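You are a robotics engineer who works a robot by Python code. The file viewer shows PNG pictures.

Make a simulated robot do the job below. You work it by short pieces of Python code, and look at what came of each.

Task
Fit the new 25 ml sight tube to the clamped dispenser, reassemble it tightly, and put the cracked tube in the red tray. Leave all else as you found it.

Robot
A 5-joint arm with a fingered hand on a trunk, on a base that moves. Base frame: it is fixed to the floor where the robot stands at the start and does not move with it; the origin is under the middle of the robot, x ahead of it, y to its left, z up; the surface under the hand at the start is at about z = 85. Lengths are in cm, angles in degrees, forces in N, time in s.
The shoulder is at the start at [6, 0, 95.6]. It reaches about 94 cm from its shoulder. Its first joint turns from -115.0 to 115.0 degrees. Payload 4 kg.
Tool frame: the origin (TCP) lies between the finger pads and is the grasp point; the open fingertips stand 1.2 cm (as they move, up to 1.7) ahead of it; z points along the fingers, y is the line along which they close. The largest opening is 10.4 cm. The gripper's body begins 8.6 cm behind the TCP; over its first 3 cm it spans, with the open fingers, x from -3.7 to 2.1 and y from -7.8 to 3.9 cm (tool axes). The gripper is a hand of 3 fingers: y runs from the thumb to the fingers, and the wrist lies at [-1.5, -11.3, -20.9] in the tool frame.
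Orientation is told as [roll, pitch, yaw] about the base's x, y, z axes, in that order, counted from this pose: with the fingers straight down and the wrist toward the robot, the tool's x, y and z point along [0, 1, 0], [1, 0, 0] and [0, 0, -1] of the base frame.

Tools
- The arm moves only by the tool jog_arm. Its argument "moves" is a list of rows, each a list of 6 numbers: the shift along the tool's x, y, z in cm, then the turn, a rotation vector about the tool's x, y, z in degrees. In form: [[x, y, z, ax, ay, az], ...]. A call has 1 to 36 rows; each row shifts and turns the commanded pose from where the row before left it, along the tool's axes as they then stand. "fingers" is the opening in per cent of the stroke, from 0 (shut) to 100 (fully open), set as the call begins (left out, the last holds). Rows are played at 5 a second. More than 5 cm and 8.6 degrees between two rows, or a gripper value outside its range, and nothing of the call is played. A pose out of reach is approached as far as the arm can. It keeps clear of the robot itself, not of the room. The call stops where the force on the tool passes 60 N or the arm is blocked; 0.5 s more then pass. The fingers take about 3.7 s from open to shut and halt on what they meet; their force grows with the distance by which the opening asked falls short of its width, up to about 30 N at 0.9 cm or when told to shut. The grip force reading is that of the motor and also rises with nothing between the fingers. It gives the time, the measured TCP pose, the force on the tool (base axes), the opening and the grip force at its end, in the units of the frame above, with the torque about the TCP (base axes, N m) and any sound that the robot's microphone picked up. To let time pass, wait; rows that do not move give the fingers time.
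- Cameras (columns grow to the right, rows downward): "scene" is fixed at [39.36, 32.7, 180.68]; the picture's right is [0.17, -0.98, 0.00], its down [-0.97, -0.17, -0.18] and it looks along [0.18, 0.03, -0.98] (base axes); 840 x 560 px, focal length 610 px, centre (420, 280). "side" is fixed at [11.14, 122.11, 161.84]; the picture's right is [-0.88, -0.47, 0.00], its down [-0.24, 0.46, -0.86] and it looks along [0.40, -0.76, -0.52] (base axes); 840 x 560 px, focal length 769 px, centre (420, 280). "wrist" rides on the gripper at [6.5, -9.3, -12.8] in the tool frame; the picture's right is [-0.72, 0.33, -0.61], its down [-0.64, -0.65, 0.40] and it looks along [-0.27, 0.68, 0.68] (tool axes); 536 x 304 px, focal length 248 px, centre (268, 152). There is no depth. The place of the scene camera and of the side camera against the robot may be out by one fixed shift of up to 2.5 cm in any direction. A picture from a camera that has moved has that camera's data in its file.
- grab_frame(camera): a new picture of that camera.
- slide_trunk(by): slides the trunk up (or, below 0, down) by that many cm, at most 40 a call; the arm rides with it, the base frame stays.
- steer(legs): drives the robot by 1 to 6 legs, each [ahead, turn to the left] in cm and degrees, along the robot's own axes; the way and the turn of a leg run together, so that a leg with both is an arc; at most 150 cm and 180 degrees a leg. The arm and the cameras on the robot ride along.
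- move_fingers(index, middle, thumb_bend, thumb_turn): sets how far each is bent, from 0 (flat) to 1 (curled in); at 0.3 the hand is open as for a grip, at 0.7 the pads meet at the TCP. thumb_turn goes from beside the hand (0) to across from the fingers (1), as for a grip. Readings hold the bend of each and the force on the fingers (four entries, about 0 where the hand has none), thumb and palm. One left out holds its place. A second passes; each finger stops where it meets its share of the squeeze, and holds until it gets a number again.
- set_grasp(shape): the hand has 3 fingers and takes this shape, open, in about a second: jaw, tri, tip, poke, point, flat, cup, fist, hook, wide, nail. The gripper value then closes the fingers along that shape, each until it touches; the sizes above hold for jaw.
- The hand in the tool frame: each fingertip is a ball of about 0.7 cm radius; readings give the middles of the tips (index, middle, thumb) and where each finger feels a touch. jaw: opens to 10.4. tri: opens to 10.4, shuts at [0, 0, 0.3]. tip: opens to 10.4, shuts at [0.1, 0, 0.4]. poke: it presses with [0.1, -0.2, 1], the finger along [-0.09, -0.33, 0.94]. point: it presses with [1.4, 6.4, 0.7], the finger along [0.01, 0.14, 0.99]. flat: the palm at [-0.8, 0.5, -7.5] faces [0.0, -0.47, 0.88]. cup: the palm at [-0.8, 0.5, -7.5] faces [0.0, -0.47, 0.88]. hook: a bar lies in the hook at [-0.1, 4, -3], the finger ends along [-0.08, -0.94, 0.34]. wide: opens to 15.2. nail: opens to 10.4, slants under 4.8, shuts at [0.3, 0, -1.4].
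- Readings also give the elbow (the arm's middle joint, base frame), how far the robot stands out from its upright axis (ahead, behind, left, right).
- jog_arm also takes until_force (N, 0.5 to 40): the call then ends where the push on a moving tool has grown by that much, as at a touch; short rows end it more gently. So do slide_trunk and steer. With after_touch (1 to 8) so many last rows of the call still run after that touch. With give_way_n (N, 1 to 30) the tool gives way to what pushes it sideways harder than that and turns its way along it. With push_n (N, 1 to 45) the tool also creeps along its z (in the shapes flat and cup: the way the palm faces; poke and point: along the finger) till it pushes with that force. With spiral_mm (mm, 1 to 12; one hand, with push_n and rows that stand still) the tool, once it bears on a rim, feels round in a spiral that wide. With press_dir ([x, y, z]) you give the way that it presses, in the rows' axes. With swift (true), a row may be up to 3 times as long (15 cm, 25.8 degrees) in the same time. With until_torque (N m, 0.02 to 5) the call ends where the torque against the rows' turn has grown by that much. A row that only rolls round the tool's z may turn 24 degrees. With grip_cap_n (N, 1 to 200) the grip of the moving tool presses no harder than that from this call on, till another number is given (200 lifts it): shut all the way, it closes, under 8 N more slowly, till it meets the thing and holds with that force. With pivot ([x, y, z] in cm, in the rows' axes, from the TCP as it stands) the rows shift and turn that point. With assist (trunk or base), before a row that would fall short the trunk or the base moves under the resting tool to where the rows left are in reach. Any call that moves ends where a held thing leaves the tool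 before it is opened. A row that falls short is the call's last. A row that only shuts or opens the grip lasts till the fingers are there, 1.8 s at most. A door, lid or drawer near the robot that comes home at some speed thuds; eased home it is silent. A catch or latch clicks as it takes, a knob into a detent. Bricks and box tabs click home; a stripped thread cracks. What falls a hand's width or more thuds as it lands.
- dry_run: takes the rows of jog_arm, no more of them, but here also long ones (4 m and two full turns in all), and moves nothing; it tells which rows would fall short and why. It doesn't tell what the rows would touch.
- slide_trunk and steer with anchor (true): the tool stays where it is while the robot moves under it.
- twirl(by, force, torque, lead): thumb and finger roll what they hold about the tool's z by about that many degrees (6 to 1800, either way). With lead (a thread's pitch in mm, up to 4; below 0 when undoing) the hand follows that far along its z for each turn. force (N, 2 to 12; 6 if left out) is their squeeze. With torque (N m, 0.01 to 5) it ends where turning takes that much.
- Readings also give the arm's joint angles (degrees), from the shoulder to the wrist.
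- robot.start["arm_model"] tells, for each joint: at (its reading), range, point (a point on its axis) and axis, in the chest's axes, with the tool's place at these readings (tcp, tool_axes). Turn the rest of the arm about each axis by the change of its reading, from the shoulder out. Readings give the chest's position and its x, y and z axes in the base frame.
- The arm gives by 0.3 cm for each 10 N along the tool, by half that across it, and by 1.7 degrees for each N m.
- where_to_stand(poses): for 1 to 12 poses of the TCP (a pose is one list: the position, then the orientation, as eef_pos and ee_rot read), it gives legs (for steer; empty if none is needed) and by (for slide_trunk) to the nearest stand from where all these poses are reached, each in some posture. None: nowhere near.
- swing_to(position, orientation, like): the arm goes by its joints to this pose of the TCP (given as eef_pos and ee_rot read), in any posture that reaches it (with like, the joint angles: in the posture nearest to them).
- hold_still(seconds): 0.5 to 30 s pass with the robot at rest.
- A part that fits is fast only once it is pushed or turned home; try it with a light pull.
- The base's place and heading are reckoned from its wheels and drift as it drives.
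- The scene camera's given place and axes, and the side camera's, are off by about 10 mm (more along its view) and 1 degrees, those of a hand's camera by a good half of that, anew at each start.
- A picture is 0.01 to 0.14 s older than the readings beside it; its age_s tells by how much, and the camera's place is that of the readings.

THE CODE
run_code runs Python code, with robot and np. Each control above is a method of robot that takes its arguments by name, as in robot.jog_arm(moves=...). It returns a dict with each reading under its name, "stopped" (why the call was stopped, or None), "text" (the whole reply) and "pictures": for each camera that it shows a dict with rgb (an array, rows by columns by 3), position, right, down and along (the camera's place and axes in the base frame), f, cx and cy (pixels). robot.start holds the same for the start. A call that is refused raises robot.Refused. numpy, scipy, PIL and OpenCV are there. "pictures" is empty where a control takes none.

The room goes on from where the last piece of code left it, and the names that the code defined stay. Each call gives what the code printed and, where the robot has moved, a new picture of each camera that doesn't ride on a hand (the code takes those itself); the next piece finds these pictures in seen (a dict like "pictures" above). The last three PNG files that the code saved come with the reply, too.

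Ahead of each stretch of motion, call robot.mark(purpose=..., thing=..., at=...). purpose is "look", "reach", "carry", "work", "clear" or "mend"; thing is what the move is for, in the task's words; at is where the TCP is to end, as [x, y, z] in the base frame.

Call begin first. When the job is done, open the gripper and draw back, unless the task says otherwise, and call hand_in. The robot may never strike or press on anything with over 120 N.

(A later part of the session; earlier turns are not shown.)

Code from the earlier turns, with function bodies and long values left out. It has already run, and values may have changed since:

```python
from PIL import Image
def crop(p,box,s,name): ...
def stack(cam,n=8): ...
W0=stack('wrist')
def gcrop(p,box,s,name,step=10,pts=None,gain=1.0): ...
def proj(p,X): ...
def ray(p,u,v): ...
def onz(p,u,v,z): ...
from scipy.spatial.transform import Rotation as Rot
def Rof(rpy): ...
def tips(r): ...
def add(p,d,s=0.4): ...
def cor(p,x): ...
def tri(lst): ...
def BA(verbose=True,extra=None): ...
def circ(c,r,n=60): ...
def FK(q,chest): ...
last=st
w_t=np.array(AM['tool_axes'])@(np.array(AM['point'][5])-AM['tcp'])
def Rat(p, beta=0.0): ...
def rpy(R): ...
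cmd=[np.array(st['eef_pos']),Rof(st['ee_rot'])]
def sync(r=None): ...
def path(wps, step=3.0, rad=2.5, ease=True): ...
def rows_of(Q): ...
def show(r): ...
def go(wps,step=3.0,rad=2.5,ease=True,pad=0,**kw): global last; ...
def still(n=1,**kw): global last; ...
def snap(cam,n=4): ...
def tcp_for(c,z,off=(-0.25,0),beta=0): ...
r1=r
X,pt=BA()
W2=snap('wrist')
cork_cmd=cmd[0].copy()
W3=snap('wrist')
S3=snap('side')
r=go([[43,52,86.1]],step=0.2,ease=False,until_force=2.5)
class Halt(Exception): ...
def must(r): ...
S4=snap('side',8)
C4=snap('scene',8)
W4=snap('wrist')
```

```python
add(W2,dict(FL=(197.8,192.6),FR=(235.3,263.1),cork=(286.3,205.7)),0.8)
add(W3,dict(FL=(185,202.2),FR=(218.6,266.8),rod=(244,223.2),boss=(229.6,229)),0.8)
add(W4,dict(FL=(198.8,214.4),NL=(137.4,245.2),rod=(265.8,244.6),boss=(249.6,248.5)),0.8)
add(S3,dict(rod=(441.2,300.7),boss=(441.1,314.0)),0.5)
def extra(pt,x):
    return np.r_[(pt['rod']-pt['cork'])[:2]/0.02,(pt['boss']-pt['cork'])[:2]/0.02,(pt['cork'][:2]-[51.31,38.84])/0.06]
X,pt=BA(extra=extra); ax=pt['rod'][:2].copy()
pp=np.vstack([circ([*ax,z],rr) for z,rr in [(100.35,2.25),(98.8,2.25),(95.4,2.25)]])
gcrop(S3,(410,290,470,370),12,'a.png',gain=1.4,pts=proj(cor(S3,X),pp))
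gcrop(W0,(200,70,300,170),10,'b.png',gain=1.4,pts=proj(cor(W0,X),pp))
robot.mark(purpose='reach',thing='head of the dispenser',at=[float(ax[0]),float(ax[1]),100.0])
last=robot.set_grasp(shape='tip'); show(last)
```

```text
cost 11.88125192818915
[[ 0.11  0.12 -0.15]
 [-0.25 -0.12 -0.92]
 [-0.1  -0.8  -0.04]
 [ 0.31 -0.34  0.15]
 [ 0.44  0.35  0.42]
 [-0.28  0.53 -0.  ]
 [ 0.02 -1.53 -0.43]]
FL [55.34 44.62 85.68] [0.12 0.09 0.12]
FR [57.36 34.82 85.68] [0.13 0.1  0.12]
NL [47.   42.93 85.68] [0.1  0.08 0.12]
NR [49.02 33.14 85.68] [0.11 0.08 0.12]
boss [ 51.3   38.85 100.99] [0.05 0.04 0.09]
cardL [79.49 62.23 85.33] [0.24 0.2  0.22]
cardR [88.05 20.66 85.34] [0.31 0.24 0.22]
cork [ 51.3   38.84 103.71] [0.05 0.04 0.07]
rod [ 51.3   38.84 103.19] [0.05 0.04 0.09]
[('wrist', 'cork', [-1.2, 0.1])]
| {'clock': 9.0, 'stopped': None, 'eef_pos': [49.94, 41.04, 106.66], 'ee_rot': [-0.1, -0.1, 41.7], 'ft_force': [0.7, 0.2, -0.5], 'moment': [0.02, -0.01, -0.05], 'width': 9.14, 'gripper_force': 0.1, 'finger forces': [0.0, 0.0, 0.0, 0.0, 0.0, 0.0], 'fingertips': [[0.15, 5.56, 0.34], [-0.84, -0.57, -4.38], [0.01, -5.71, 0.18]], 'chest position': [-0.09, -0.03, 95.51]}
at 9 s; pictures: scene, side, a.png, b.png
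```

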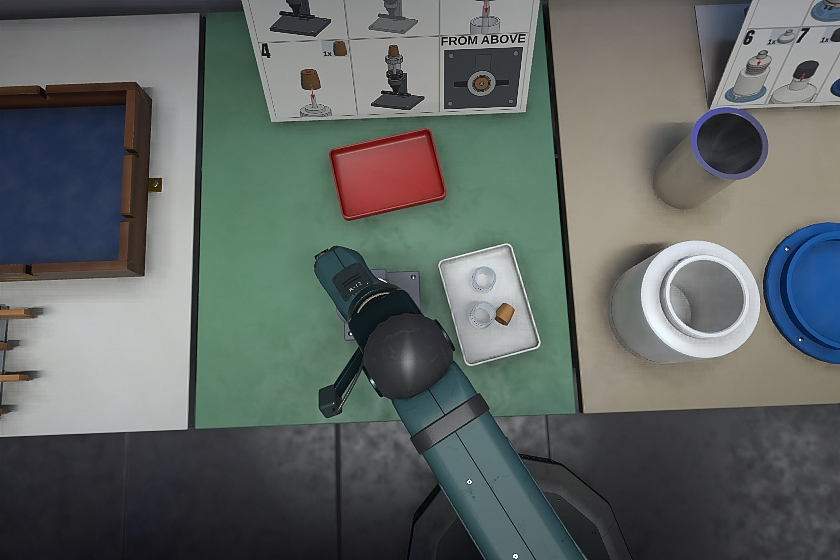

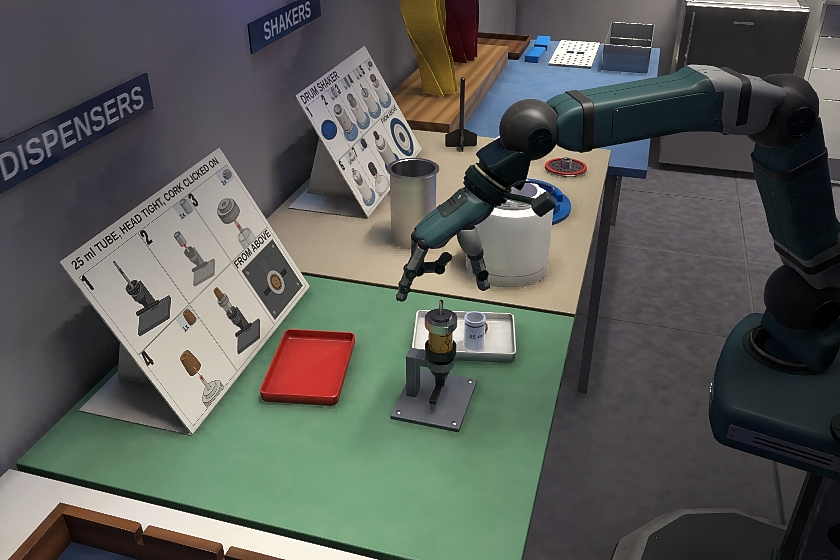

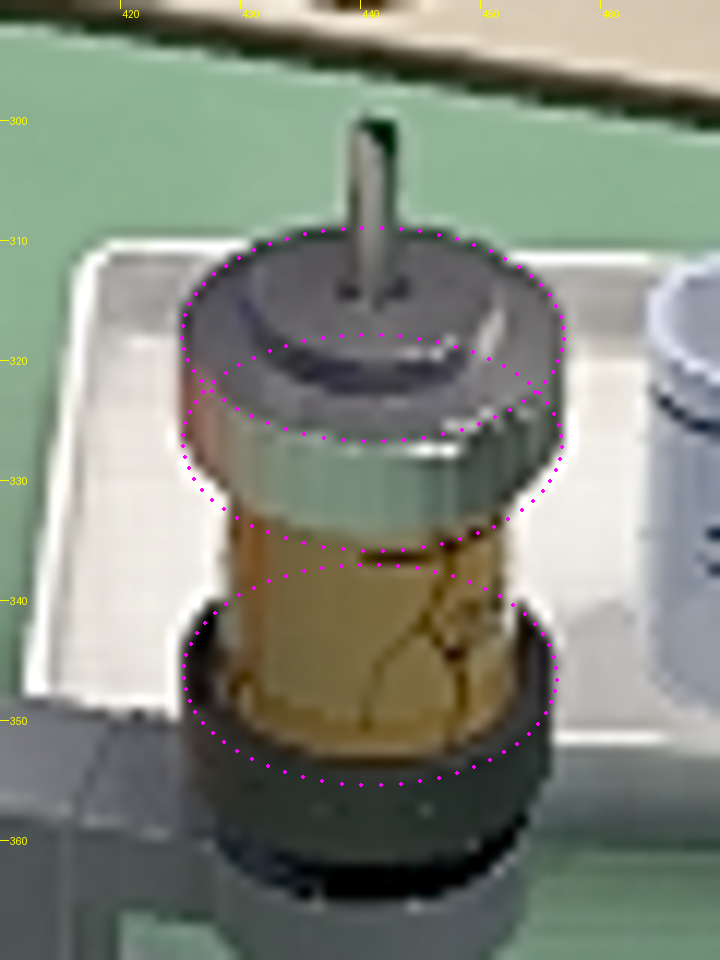

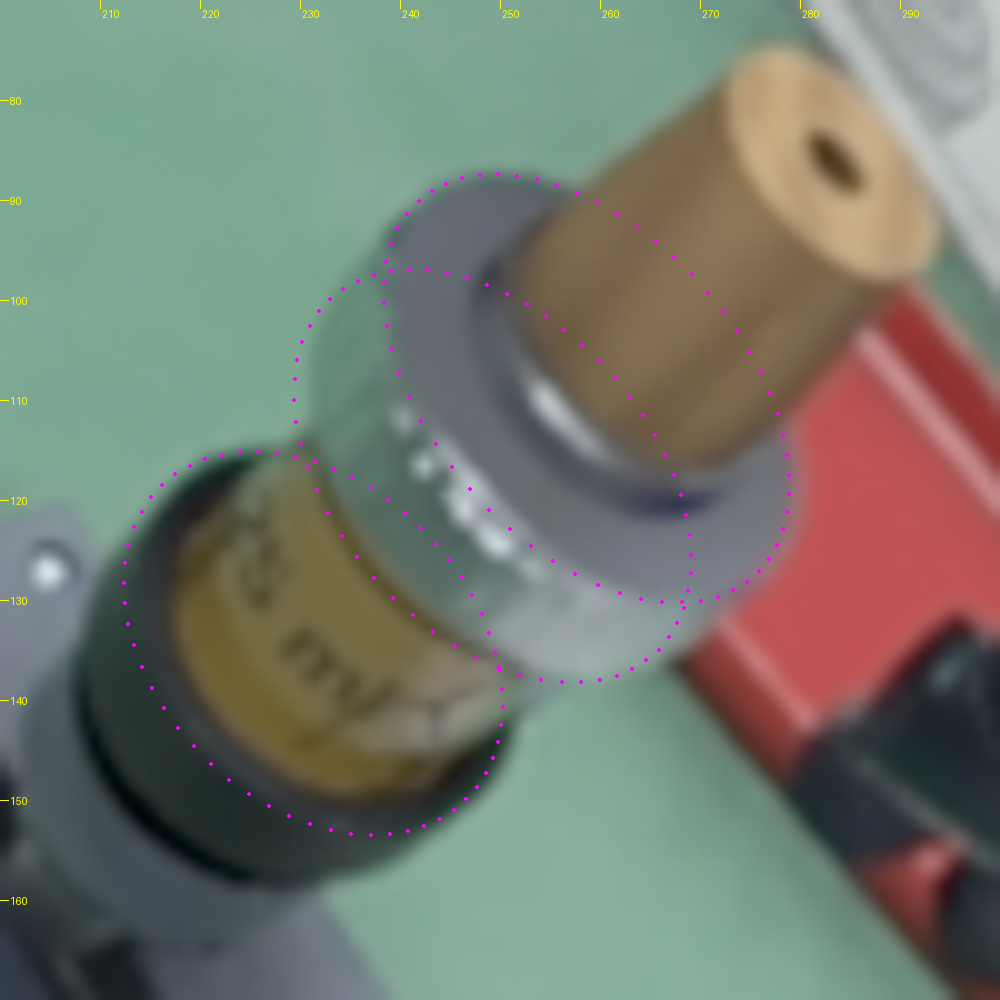

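```python
print(cmd[0])
hp=tcp_for(ax,102.0,off=(0.05,0))
r=must(go([[*hp[:2],104.5],hp],step=1.8,rad=1.5,fingers=62,grip_cap_n=200))
W5=snap('wrist');S5=snap('side');r5=r
gcrop(S5,(400,250,490,340),10,'a.png',gain=1.5,pts=proj(cor(S5,X),tips(r)))
gcrop(W5,(190,110,360,290),6,'b.png',gain=1.5,pts=proj(cor(W5,X),np.vstack([tips(r),pt['rod'],pt['boss']])))
```

```text
[ 49.94  41.03 106.66]
| {'clock': 12.4, 'stopped': None, 'eef_pos': [51.46, 38.84, 102.06], 'ee_rot': [0.0, 0.0, 39.1], 'ft_force': [1.2, 0.3, -0.1], 'moment': [0.02, 0.0, -0.02], 'width': 6.43, 'gripper_force': 0.0, 'finger forces': [0.1, 0.0, 0.0, 0.0, 0.1, 0.0], 'fingertips': [[-0.01, 3.92, 0.38], [-0.94, -0.44, -4.72], [0.0, -4.08, 0.29]], 'chest position': [-0.09, -0.03, 95.51]}
  > joints allow a turn about the tool's z of: [0.0, 0.0]
at 12 s; pictures: scene, side, a.png, b.png
```

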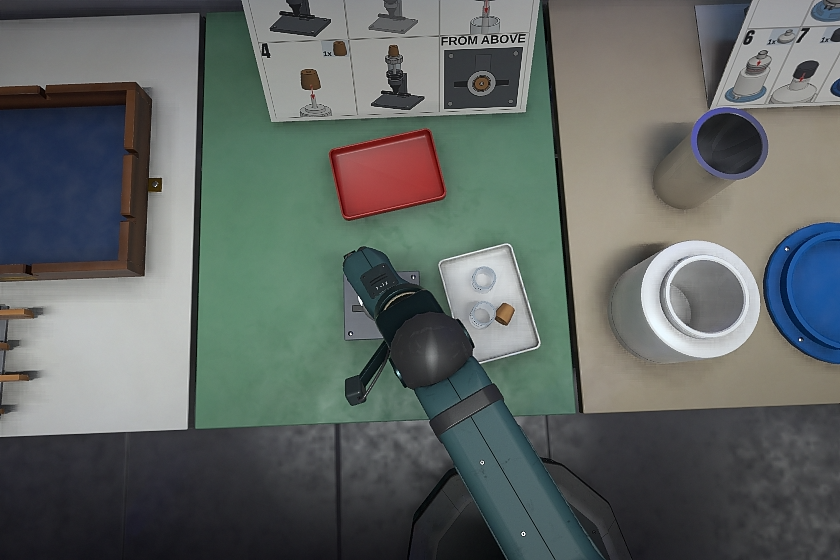

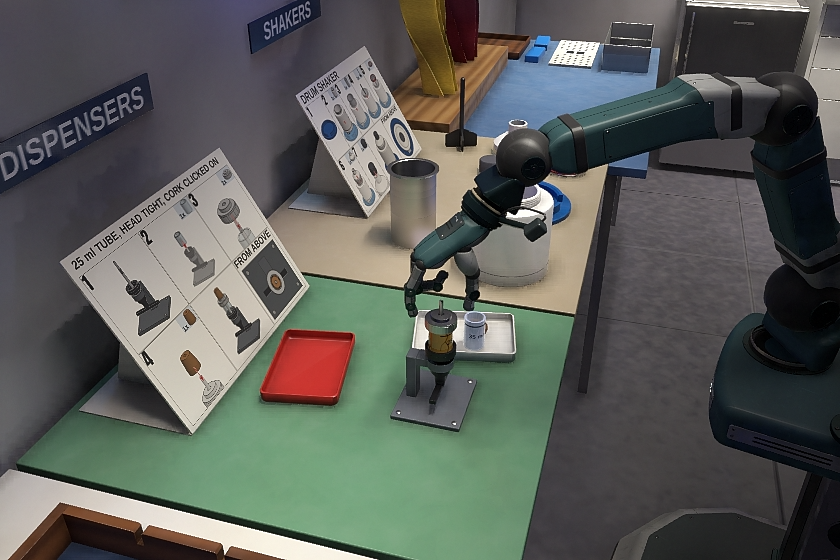

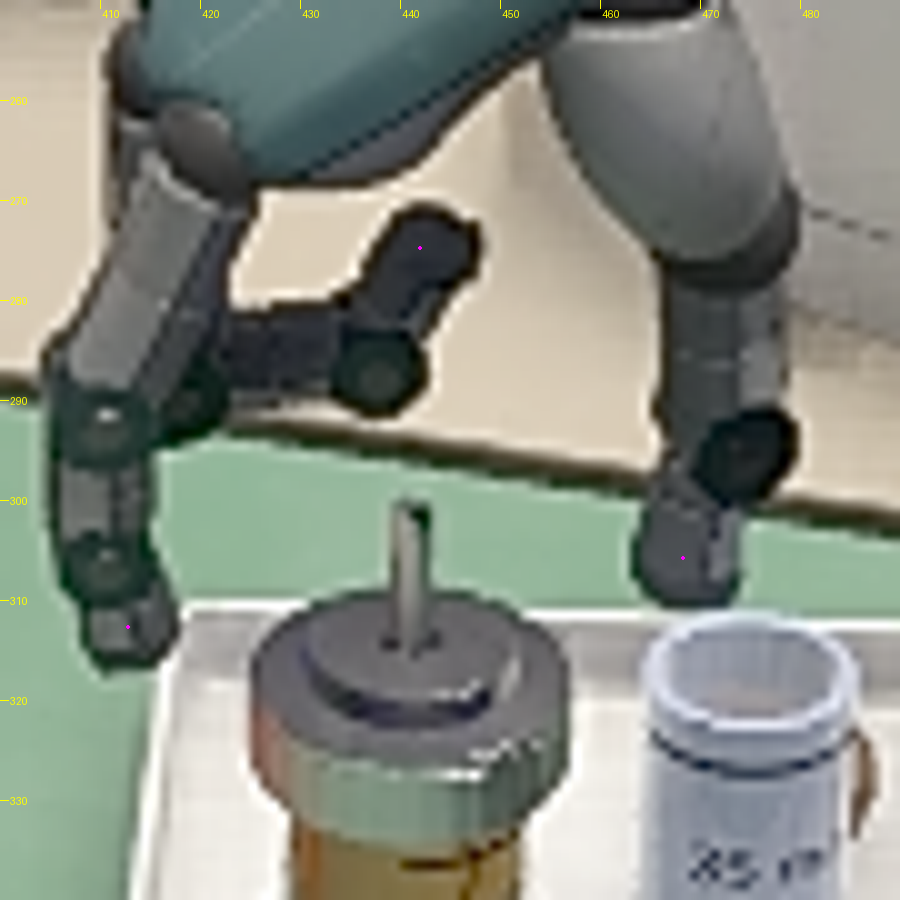

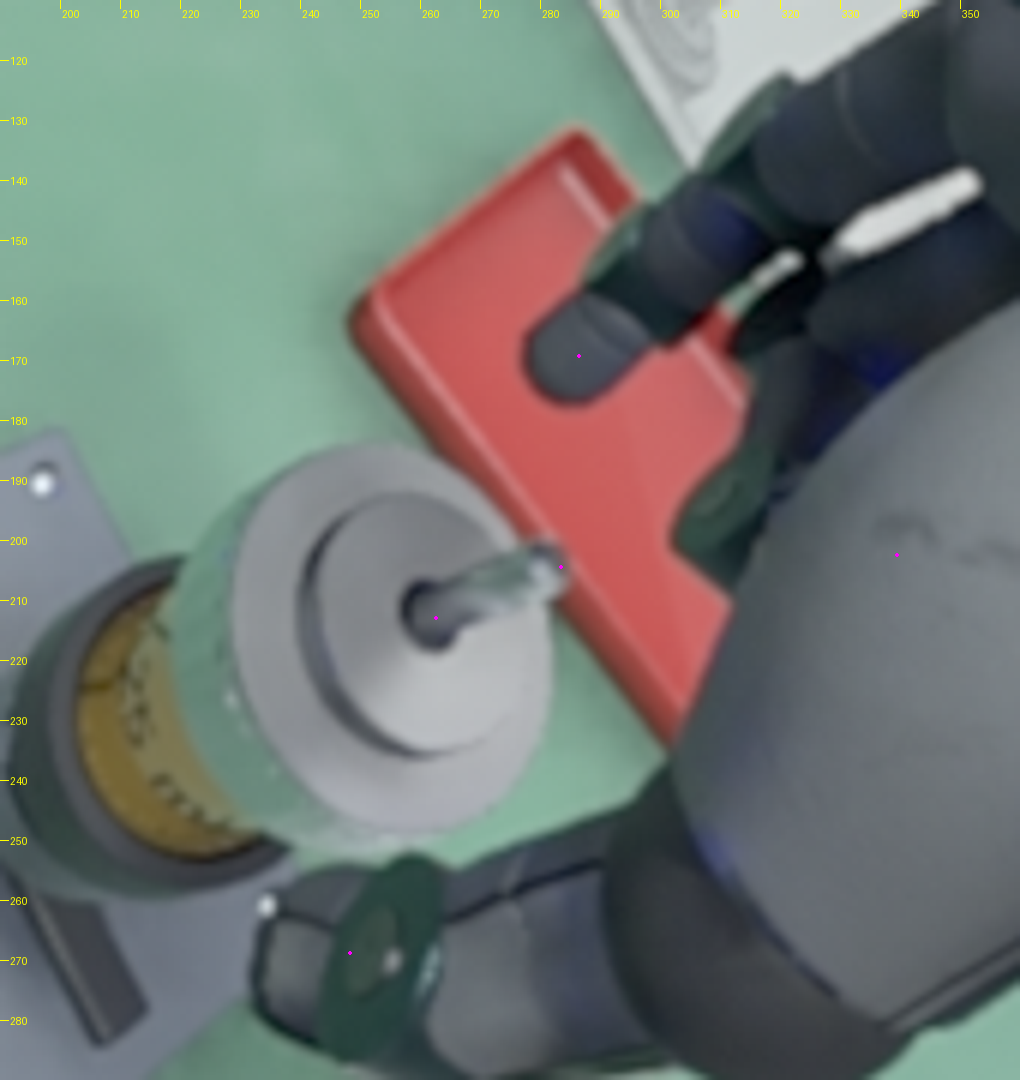

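```python
def intool(W,Xw): return (np.asarray(Xw)-W['eef'])@W['R']
k=tri([(cor(S5,X),437.6,287.3),(cor(W5,X),308.3,193.5)])
print('DIP face',intool(W5,k),'rod',intool(W5,tri([(cor(S5,X),441.2,300.7),(cor(W5,X),281.5,204.8)])),intool(W5,pt['rod']))
print('idx tip',intool(W5,tri([(cor(S5,X),412.8,312.5),(cor(W5,X),285.5,169.3)])), cmd[0])
gcrop(W5,(270,150,340,230),14,'b.png',gain=2.2)
gcrop(S5,(410,265,455,305),22,'a.png',gain=2.2)
```

```text
DIP face [-0.20285235  0.27981715 -3.07922596] rod [ 0.14198373 -0.14805581 -1.10325956] [ 0.10144535 -0.11981659 -1.1342018 ]
idx tip [0.03128556 3.90142549 0.37249732] [ 51.33456285  38.80435158 102.        ]
at 12 s; pictures: b.png, a.png
```

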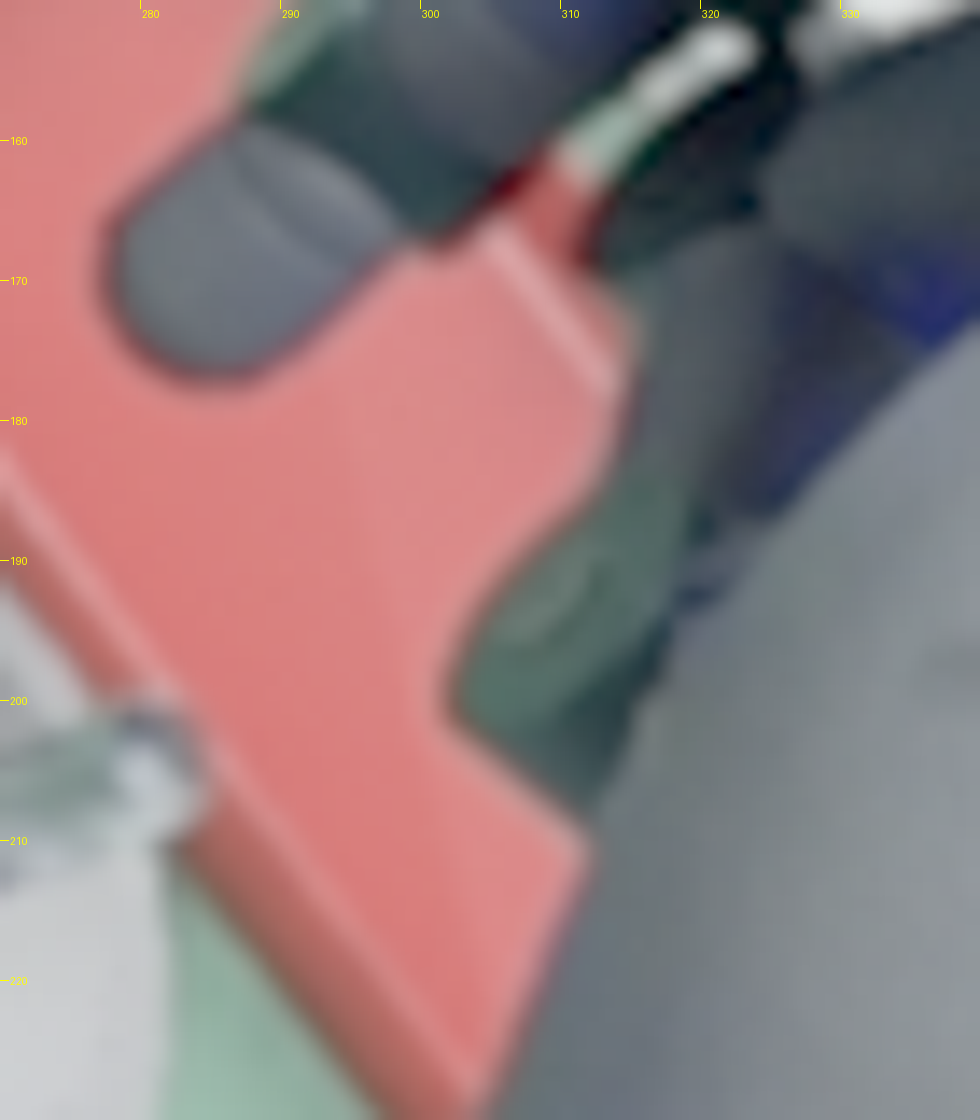

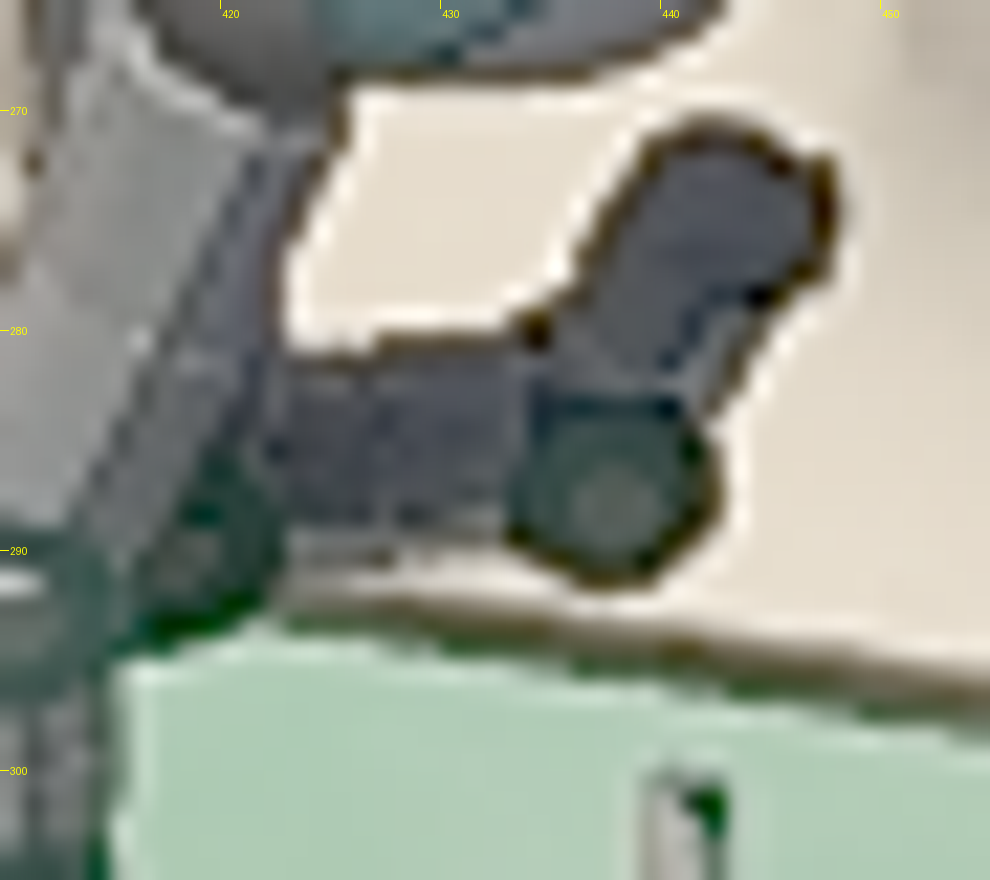

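```python
r=must(go([[*cmd[0][:2],100.1]],step=0.6,fingers=54,until_force=5))
head_cmd=cmd[0].copy()
W6=snap('wrist');S6=snap('side');r6=r
robot.mark(purpose='work',thing='head of the dispenser: unscrew it',at=[float(v) for v in head_cmd])
last=r=robot.twirl(by=-360,force=10,lead=-1.5); show(r); print(r['text'])
W7=snap('wrist');S7=snap('side');r7=r
def two(ims,name):
    w=sum(i.width for i in ims); h=max(i.height for i in ims); o=Image.new('RGB',(w,h)); x=0
    for i in ims: o.paste(i,(x,0)); x+=i.width
    o.save(name)
two([gcrop(s,(405,270,480,360),9,None,gain=1.5) for s in(S6,S7)],'a.png')
two([gcrop(s,(200,140,340,290),5,None,gain=1.5) for s in(W6,W7)],'b.png')
```

```text
| {'clock': 13.8, 'stopped': None, 'eef_pos': [51.42, 38.76, 99.93], 'ee_rot': [0.0, 0.0, 39.1], 'ft_force': [-0.9, 0.2, -0.8], 'moment': [-0.04, 0.0, 0.03], 'width': 5.55, 'gripper_force': 0.0, 'finger forces': [0.1, 0.1, 0.0, 0.1, 0.0, 0.0], 'fingertips': [[-0.04, 3.45, 0.42], [-0.94, -0.44, -4.72], [-0.07, -3.6, 0.22]], 'chest position': [-0.09, -0.03, 95.51]}
  > joints allow a turn about the tool's z of: [0.0, 0.0]
| {'clock': 16.0, 'stopped': 'the wrist has no room to roll', 'eef_pos': [51.45, 38.72, 99.95], 'ee_rot': [0.0, 0.0, 39.1], 'ft_force': [1.3, 0.2, 0.0], 'moment': [-0.03, -0.01, -0.03], 'width': 3.96, 'gripper_force': 9.8, 'finger forces': [9.0, 0.0, 0.0, 0.0, 8.9, 0.0], 'fingertips': [[-0.04, 2.59, 0.43], [-0.94, -0.32, -5.74], [0.02, -2.92, 0.29]], 'chest position': [-0.08, -0.04, 95.51]}
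  > mean force: [0.66, -0.72, 0.39]
  > touch: [[0.09, 2.24, 0.34], -, [0.1, -2.47, 0.33]]
  > fingers rolled: 0.0
  > strokes: 0
  > stopped: the wrist has no room to roll
clock: 16.0
eef_pos: [51.45, 38.72, 99.95]
ee_rot: [0.0, 0.0, 39.1]
ft_force: [1.3, 0.2, 0.0]
mean force: [0.66, -0.72, 0.39]
moment: [-0.03, -0.01, -0.03]
width: 3.96
gripper_force: 9.8
shape: tip
bend: [0.55, 1.0, 0.55, 1.0]
finger forces: [9.0, 0.0, 0.0, 0.0, 8.9, 0.0]
fingertips: [[-0.04, 2.59, 0.43], [-0.94, -0.32, -5.74], [0.02, -2.92, 0.29]]
touch: [[0.09, 2.24, 0.34], -, [0.1, -2.47, 0.33]]
joint angles: [-39.0, 16.4, 0.0, 89.4, 0.0, 37.1, -0.1]
elbow: [16.43, 8.44, 126.94]
trunk travel left (down, up): [-46.9, 52.1]
robot x, y, heading: [-0.38, -0.05, 0.1]
stands out: [56.0, 28.6, 42.9, 32.6]
chest position: [-0.08, -0.04, 95.51]
chest axes: [[1.0, 0.0, -0.0001], [0.0, 1.0, -0.0001], [0.0001, 0.0001, 1.0]]
fingers rolled: 0.0
strokes: 0
stopped: the wrist has no room to roll
at 16 s; pictures: scene, side, a.png, b.png
```

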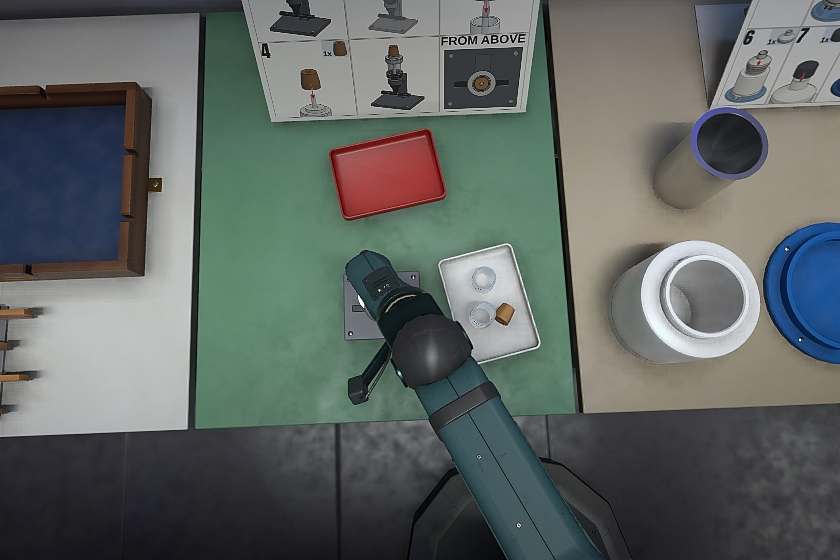

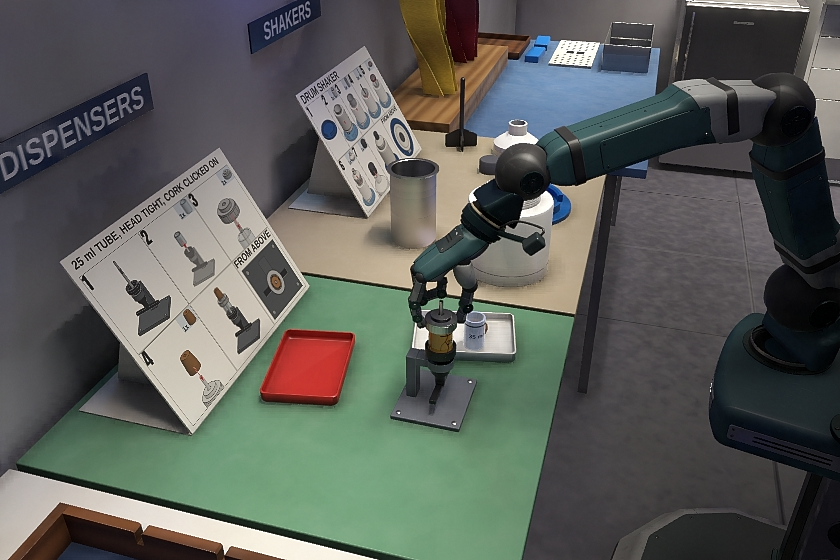

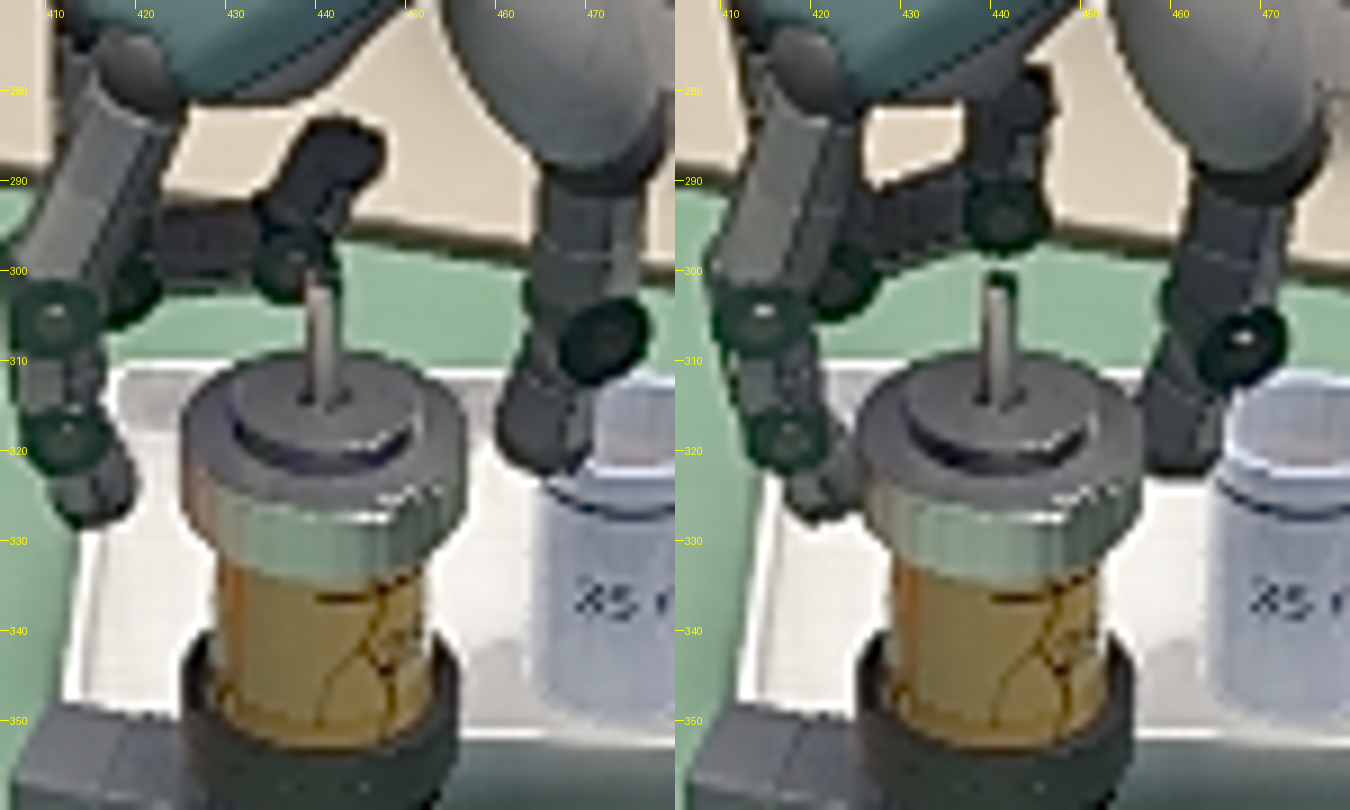

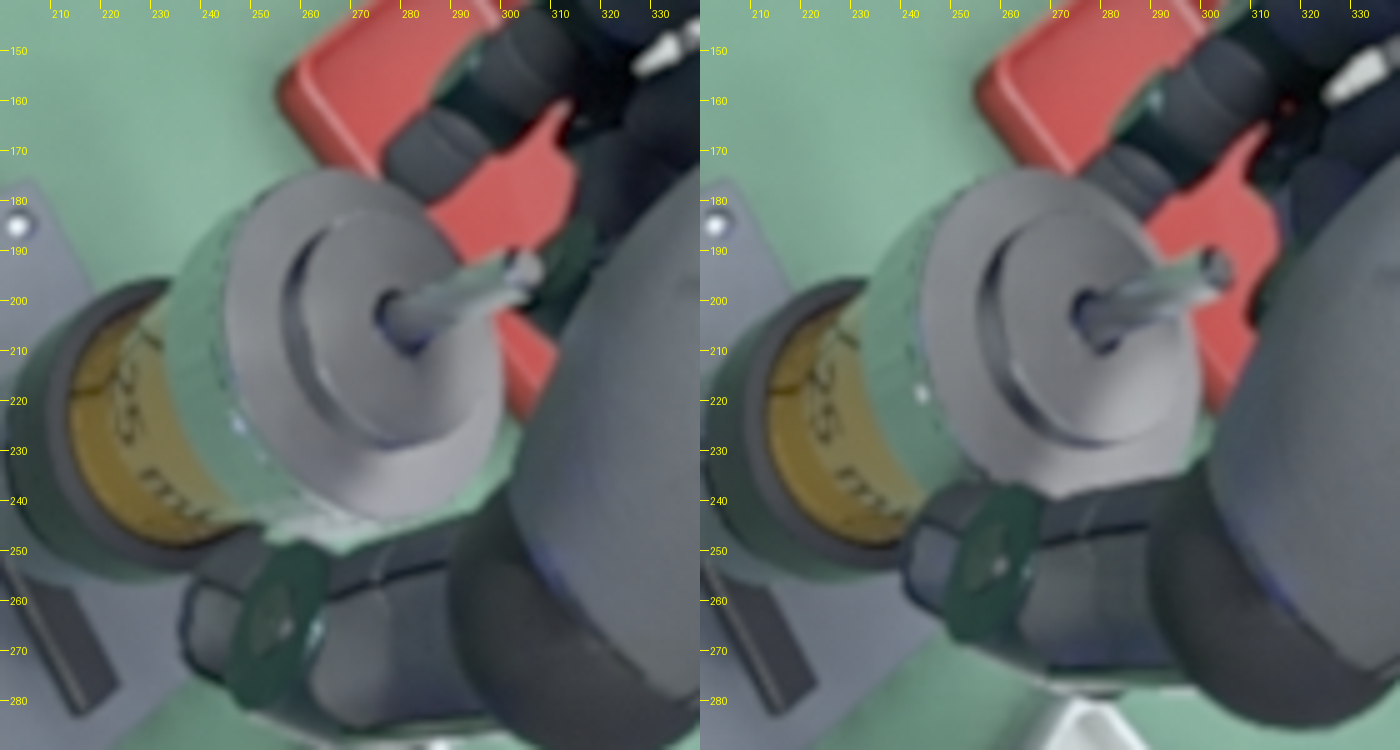

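```python
cmd[0]=cmd[0]+[0.1,-0.03,-0.08]
ax=np.array([51.30,38.81])
PV=np.array([-0.02,-0.08,0.35])
def pv_pose(c,beta,pv=PV):
    p=np.array(c,float)
    for i in range(4):
        R=Rat(p,beta); p=np.array(c)-R@pv
    return p,R
def yawy(R): return np.degrees(np.arctan2(R[1,1],R[0,1]))
for b in(-60,-50,-40,-30,-15,0,15,30,40,50,60):
    p,R=pv_pose([*ax,99.85],b); print(b,round(yawy(R),1),(p+R@w_t).round(1),(p+R@[6.5,-9.3,-12.8]).round(1))
def curbeta(): return np.degrees(np.arcsin(cmd[1][2,0]))
def arc(b1,z1,deg=8.0,c=None,ease=0.4):
    b0=curbeta(); c0=cmd[0]+cmd[1]@PV; c1=np.r_[ax if c is None else c,z1]
    u=np.linspace(0,1,41); Rs=[pv_pose(c0+(c1-c0)*t,b0+(b1-b0)*t)[1] for t in u]
    s=np.r_[0,np.cumsum([np.degrees(Rot.from_matrix(A.T@B).magnitude())+1e-9 for A,B in zip(Rs,Rs[1:])])]
    n=max(1,int(np.ceil(s[-1]/deg*(1+ease/2)))); t=np.arange(1,n+1)/n; t=(1-ease)*t+ease*(3*t*t-2*t**3)
    Q=[]
    for tt in t:
        b=b0+(b1-b0)*np.interp(tt*s[-1],s,u); Q.append(np.r_[pv_pose(c0+(c1-c0)*tt,b)[0],b])
    return np.array(Q)
for b in(40,-40):
    rows=rows_of(arc(b,99.85))[0]; print(len(rows),robot.dry_run(moves=rows)['text'])
```

```text
-60 92.5 [ 34.1  26.8 111.8] [ 37.1  29.  100.8]
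-50 88.7 [ 35.7  27.9 114.7] [ 36.8  29.9 103.3]
-40 83.2 [ 37.5  29.1 117.1] [ 36.9  31.3 105.7]
-30 75.6 [ 39.5  30.2 119. ] [ 37.2  32.9 108. ]
-15 59.7 [ 42.1  31.1 120.8] [ 38.3  35.7 110.9]
0 39.1 [ 43.5  30.5 121.1] [ 40.  38. 113.]
15 18.8 [ 42.9  28.6 120. ] [ 41.6  38.6 114.2]
30 3.4 [ 40.8  26.2 117.5] [ 42.2  37.3 114.5]
40 -3.7 [ 39.1  24.8 115.2] [ 41.9  36.  114.1]
50 -8.8 [ 37.5  23.5 112.4] [ 41.3  34.4 113.3]
60 -12.3 [ 36.2  22.5 109.2] [ 40.6  32.8 112.1]
9 every row is in reach
fingertips at the last pose, as now bent (base frame): [[53.9, 38.7, 99.9], [50.7, 34.3, 104.0], [48.4, 39.0, 99.9]]
9 every row is in reach
fingertips at the last pose, as now bent (base frame): [[51.6, 41.5, 99.8], [48.0, 39.0, 105.1], [50.9, 36.1, 99.9]]
at 16 s; pictures: scene, side
```

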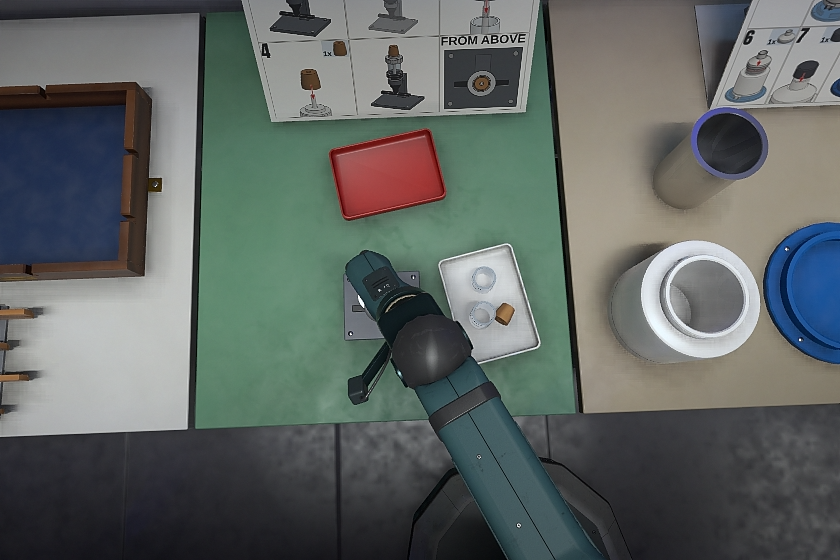

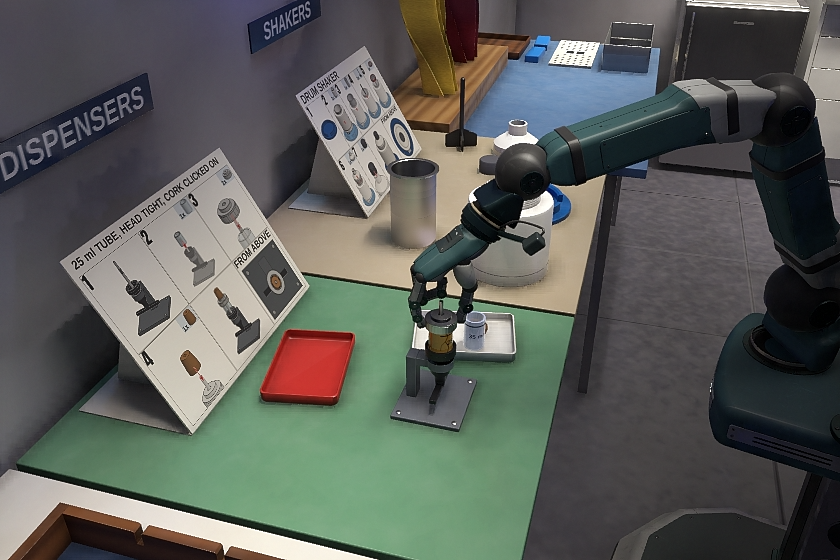

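```python
for q in(r1,r5,r6,r7): print(q['bend'],q['width'],q['fingertips'])
```

```text
[0.5, 0.5, 0.51, 1.0] 5.16 [[0.6, 3.27, 0.48], [-1.19, 3.21, 0.44], [0.0, -3.36, 0.4]]
[0.45, 0.93, 0.45, 1.0] 6.43 [[-0.01, 3.92, 0.38], [-0.94, -0.44, -4.72], [0.0, -4.08, 0.29]]
[0.48, 0.93, 0.5, 1.0] 5.55 [[-0.04, 3.45, 0.42], [-0.94, -0.44, -4.72], [-0.07, -3.6, 0.22]]
[0.55, 1.0, 0.55, 1.0] 3.96 [[-0.04, 2.59, 0.43], [-0.94, -0.32, -5.74], [0.02, -2.92, 0.29]]
at 16 s; pictures: none, as the robot has not moved
```

```python
def brief(r):
    print('|',r['clock'],r['stopped'],'p',r['eef_pos'],r['ee_rot'],'F',r.get('mean force') or r['ft_force'],'M',r['moment'],'w',r['width'],'ff',r['finger forces'],'tips',r['fingertips'],'touch',r.get('touch'),'heard',r.get('heard'))
def play(Q,pad=0,pre=0,filt=0.,**kw):
    global last
    rows,p,R=rows_of(Q); rows=[[0]*6]*pre+rows+[[0]*6]*pad
    r=robot.jog_arm(moves=rows,**kw); last=r
    if r['stopped']: sync(r)
    else:
        cmd[0],cmd[1]=p,R
        e=np.array(r['eef_pos'])-p; er=Rot.from_matrix(Rof(r['ee_rot'])@R.T).as_rotvec()
        print('  err',e.round(2),np.degrees(er).round(1))
        if filt: cmd[0]=p+filt*e; cmd[1]=Rot.from_rotvec(er*filt).as_matrix()@R
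    brief(r); return r
def fing(**kw):
    global last
    last=robot.move_fingers(**kw); brief(last); return last
must(fing(index=0.48,middle=1.0,thumb_bend=0.49))
must(play(arc(38,99.82),filt=0.3,grip_cap_n=18))
r=must(fing(index=0.68,thumb_bend=0.68)); print(r['bend'],r['gripper_force'])
def look(name='a.png',sb=(400,270,490,360),wb=(190,130,350,290)):
    W=snap('wrist');S=snap('side')
    two([gcrop(S,sb,720/(sb[3]-sb[1]),None,gain=1.5),gcrop(W,wb,720/(wb[3]-wb[1]),None,gain=1.5)],name); return W,S
W8,S8=look()
```

```text
| 17.3 None p [51.42, 38.76, 99.95] [0.0, -0.1, 39.1] F [0.2, -0.01, 0.31] M [0.0, 0.02, -0.02] w 5.66 ff [0.0, 0.0, 0.0, 0.0, 0.0, 0.1] tips [[0.53, 3.52, 0.34], [-0.94, -0.77, -5.77], [-0.11, -3.54, 0.37]] touch None heard None
  err [-0.17 -0.02  0.16] [-0.1 -0.1  0.2]
| 19.6 None p [51.2, 38.59, 100.27] [37.9, -0.1, -2.3] F [-0.2, 0.2, 0.2] M [0.01, 0.0, 0.04] w 5.62 ff [0.0, 0.1, 0.0, 0.0, 0.0, 0.0] tips [[0.59, 3.66, 0.41], [-0.94, -0.77, -5.77], [-0.11, -3.54, 0.37]] touch None heard None
| 20.7 None p [51.04, 38.8, 100.39] [37.9, -0.1, -2.2] F [-4.82, -0.24, 1.07] M [-0.01, 0.1, 0.06] w 3.96 ff [3.9, 0.0, 0.0, 0.0, 12.6, 0.0] tips [[0.78, 2.87, 0.67], [-0.94, -0.77, -5.77], [-0.23, -2.48, 0.49]] touch [[0.55, 2.44, 0.47], None, [-0.2, -1.99, 0.5]] heard None
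[0.51, 1.0, 0.63, 1.0] 7.8
at 21 s; pictures: scene, side, a.png
```

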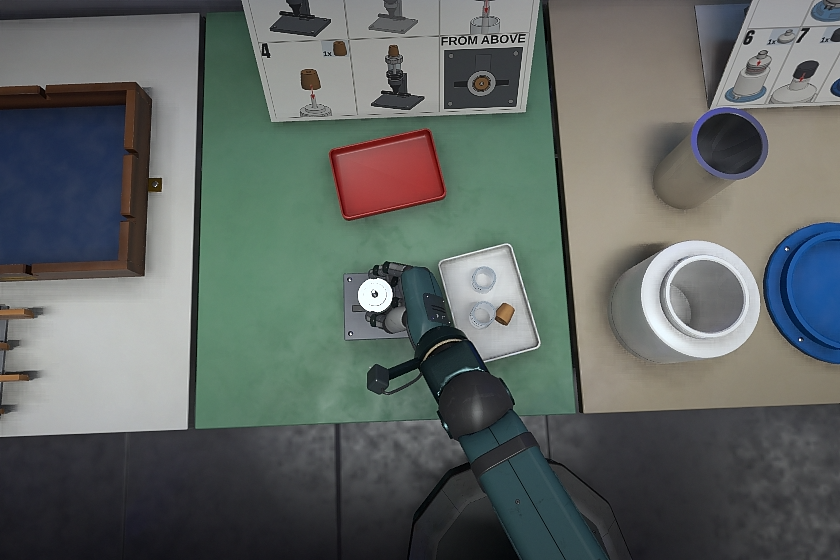

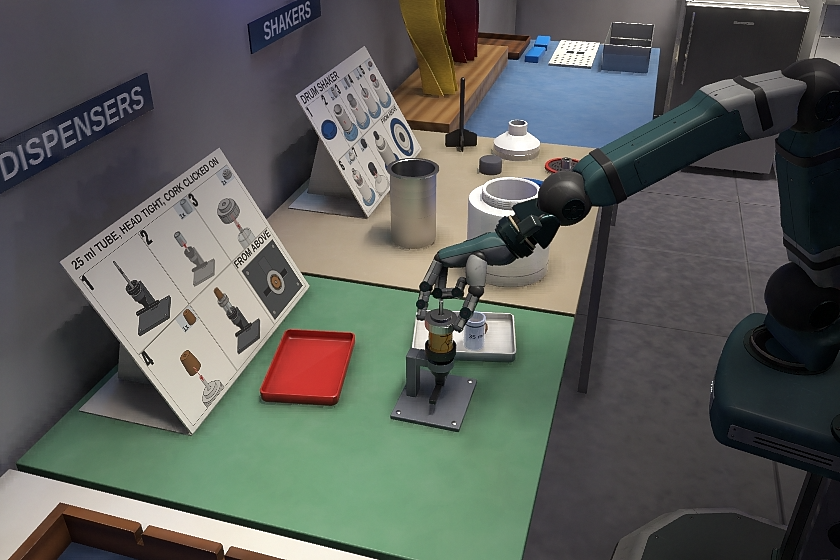

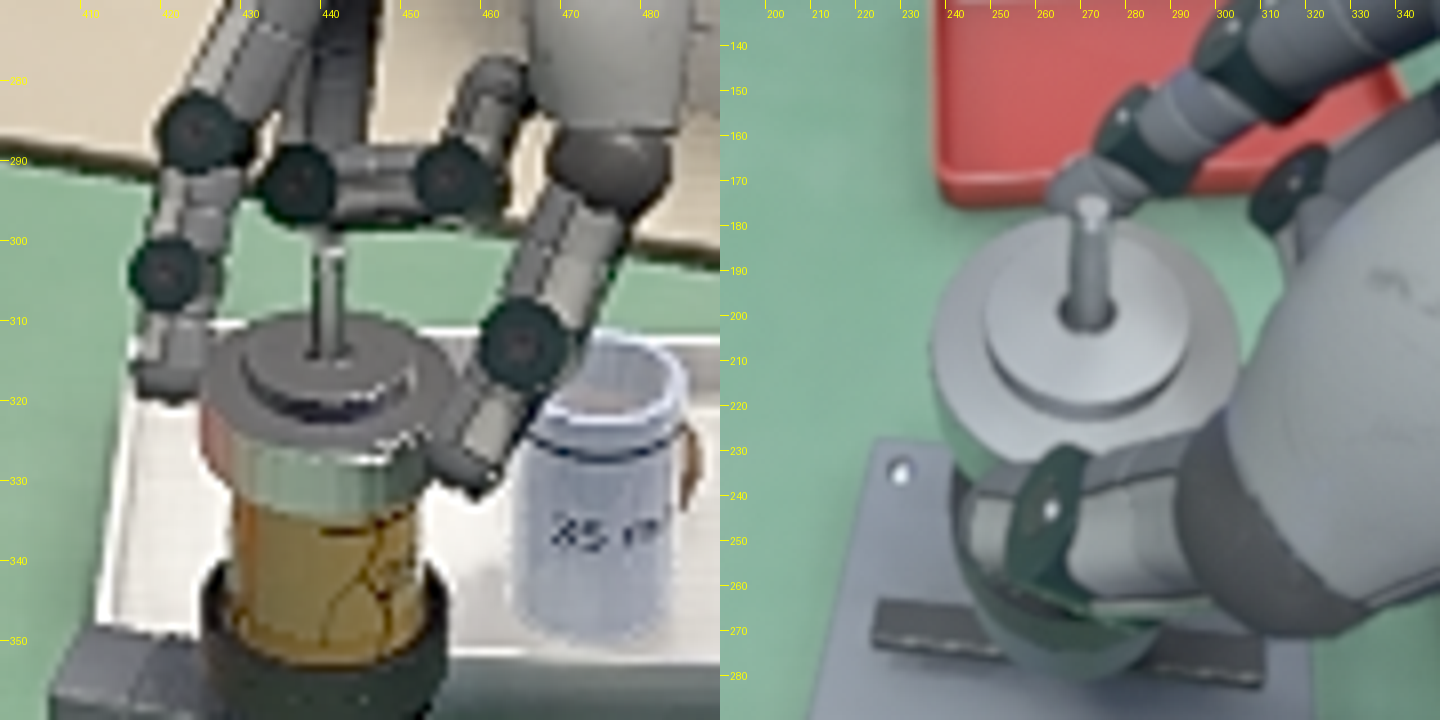

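```python
g=robot.grab_frame(camera='wrist'); print(list(g.keys()))
last=r=robot.hold_still(seconds=0.5); brief(r); print(r['bend'],r['gripper_force'],tips(r).round(2), cmd[0])
```

```text
['stopped', 'text', 'taken', 'pictures']
| 21.2 None p [51.03, 38.84, 100.4] [37.9, 0.0, -2.2] F [-8.38, -0.27, 2.93] M [0.01, 0.13, 0.04] w 3.96 ff [4.3, 0.0, 0.0, 0.0, 12.6, 0.0] tips [[0.78, 2.87, 0.67], [-0.94, -0.77, -5.77], [-0.23, -2.48, 0.49]] touch [[0.62, 2.54, 0.41], None, [-0.14, -1.99, 0.55]] heard None
[0.51, 1.0, 0.63, 1.0] 8.3 [[ 53.94  39.76 100.35]
 [ 50.1   34.59 104.38]
 [ 48.56  39.05  99.87]] [ 51.31995751  38.60192375 100.1566819 ]
at 21 s; pictures: scene, side
```

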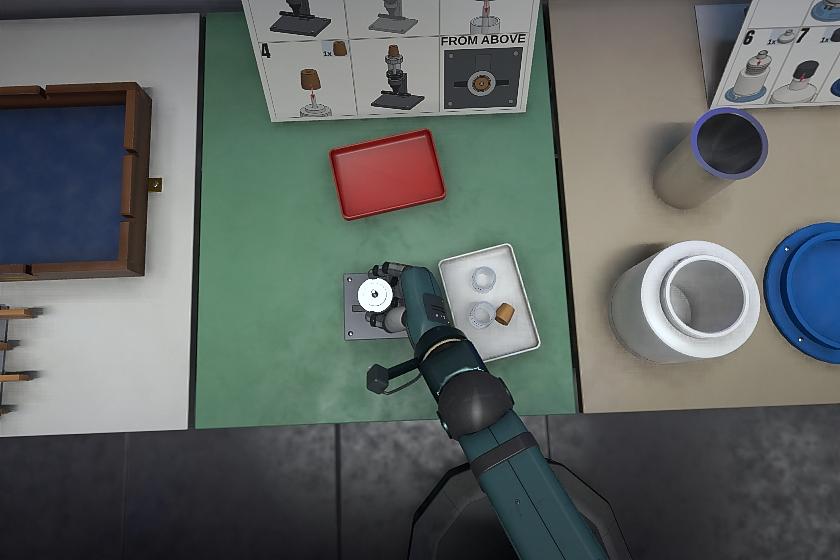

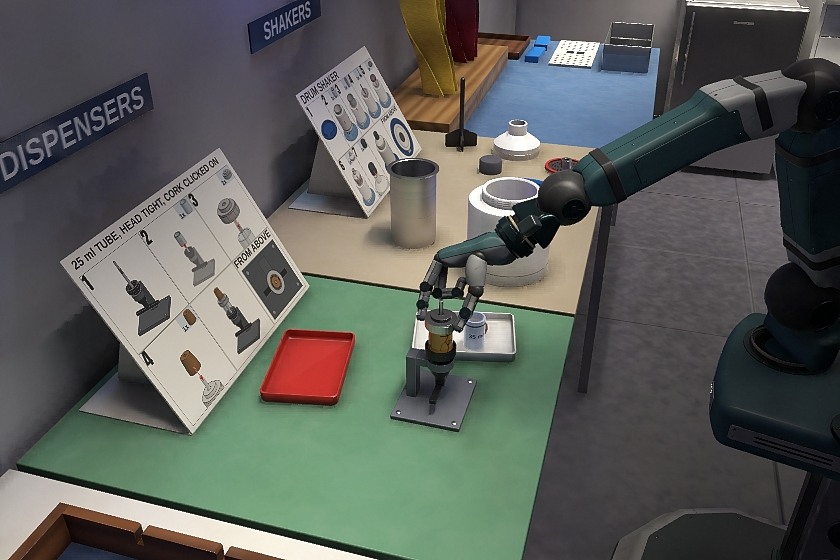

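```python
def grip(v,n=1,**kw):
    global last
    last=robot.jog_arm(moves=[[0]*6]*n,fingers=v,**kw); brief(last); return last
must(play(arc(45,99.68),pre=1,fingers=54,filt=0.3))
r=must(grip(0,grip_cap_n=20)); print(r['bend'],r['gripper_force'],tips(r).round(2))
W8,S8=look()
```

```text
err [ 0.01  0.08 -0.01] [0.1 0.1 0. ]
| 22.7 None p [51.36, 38.65, 99.93] [45.1, 0.1, -6.5] F [3.5, 1.7, 2.0] M [-0.02, 0.03, 0.06] w 3.21 ff [5.7, 0.1, 0.0, 0.0, 3.0, 0.0] tips [[0.71, 2.44, 0.49], [-0.94, -0.77, -5.77], [-0.22, -2.99, 0.4]] touch [[0.74, 2.14, 0.48], None, [-0.23, -2.22, 0.42]] heard None
| 23.7 None p [51.22, 38.79, 100.13] [45.3, -0.2, -6.3] F [0.02, 3.79, 3.05] M [0.04, -0.07, 0.13] w 3.25 ff [21.3, 0.0, 0.1, 0.0, 22.6, 0.1] tips [[0.18, 2.63, 0.41], [-0.87, -0.38, -5.47], [-0.36, -2.68, 0.4]] touch [[0.19, 2.13, 0.41], None, [-0.28, -2.28, 0.4]] heard None
[0.55, 0.99, 0.58, 1.0] 19.9 [[ 53.88  38.92  99.98]
 [ 50.34  34.36 103.36]
 [ 48.56  39.11  99.58]]
at 24 s; pictures: scene, side, a.png
```

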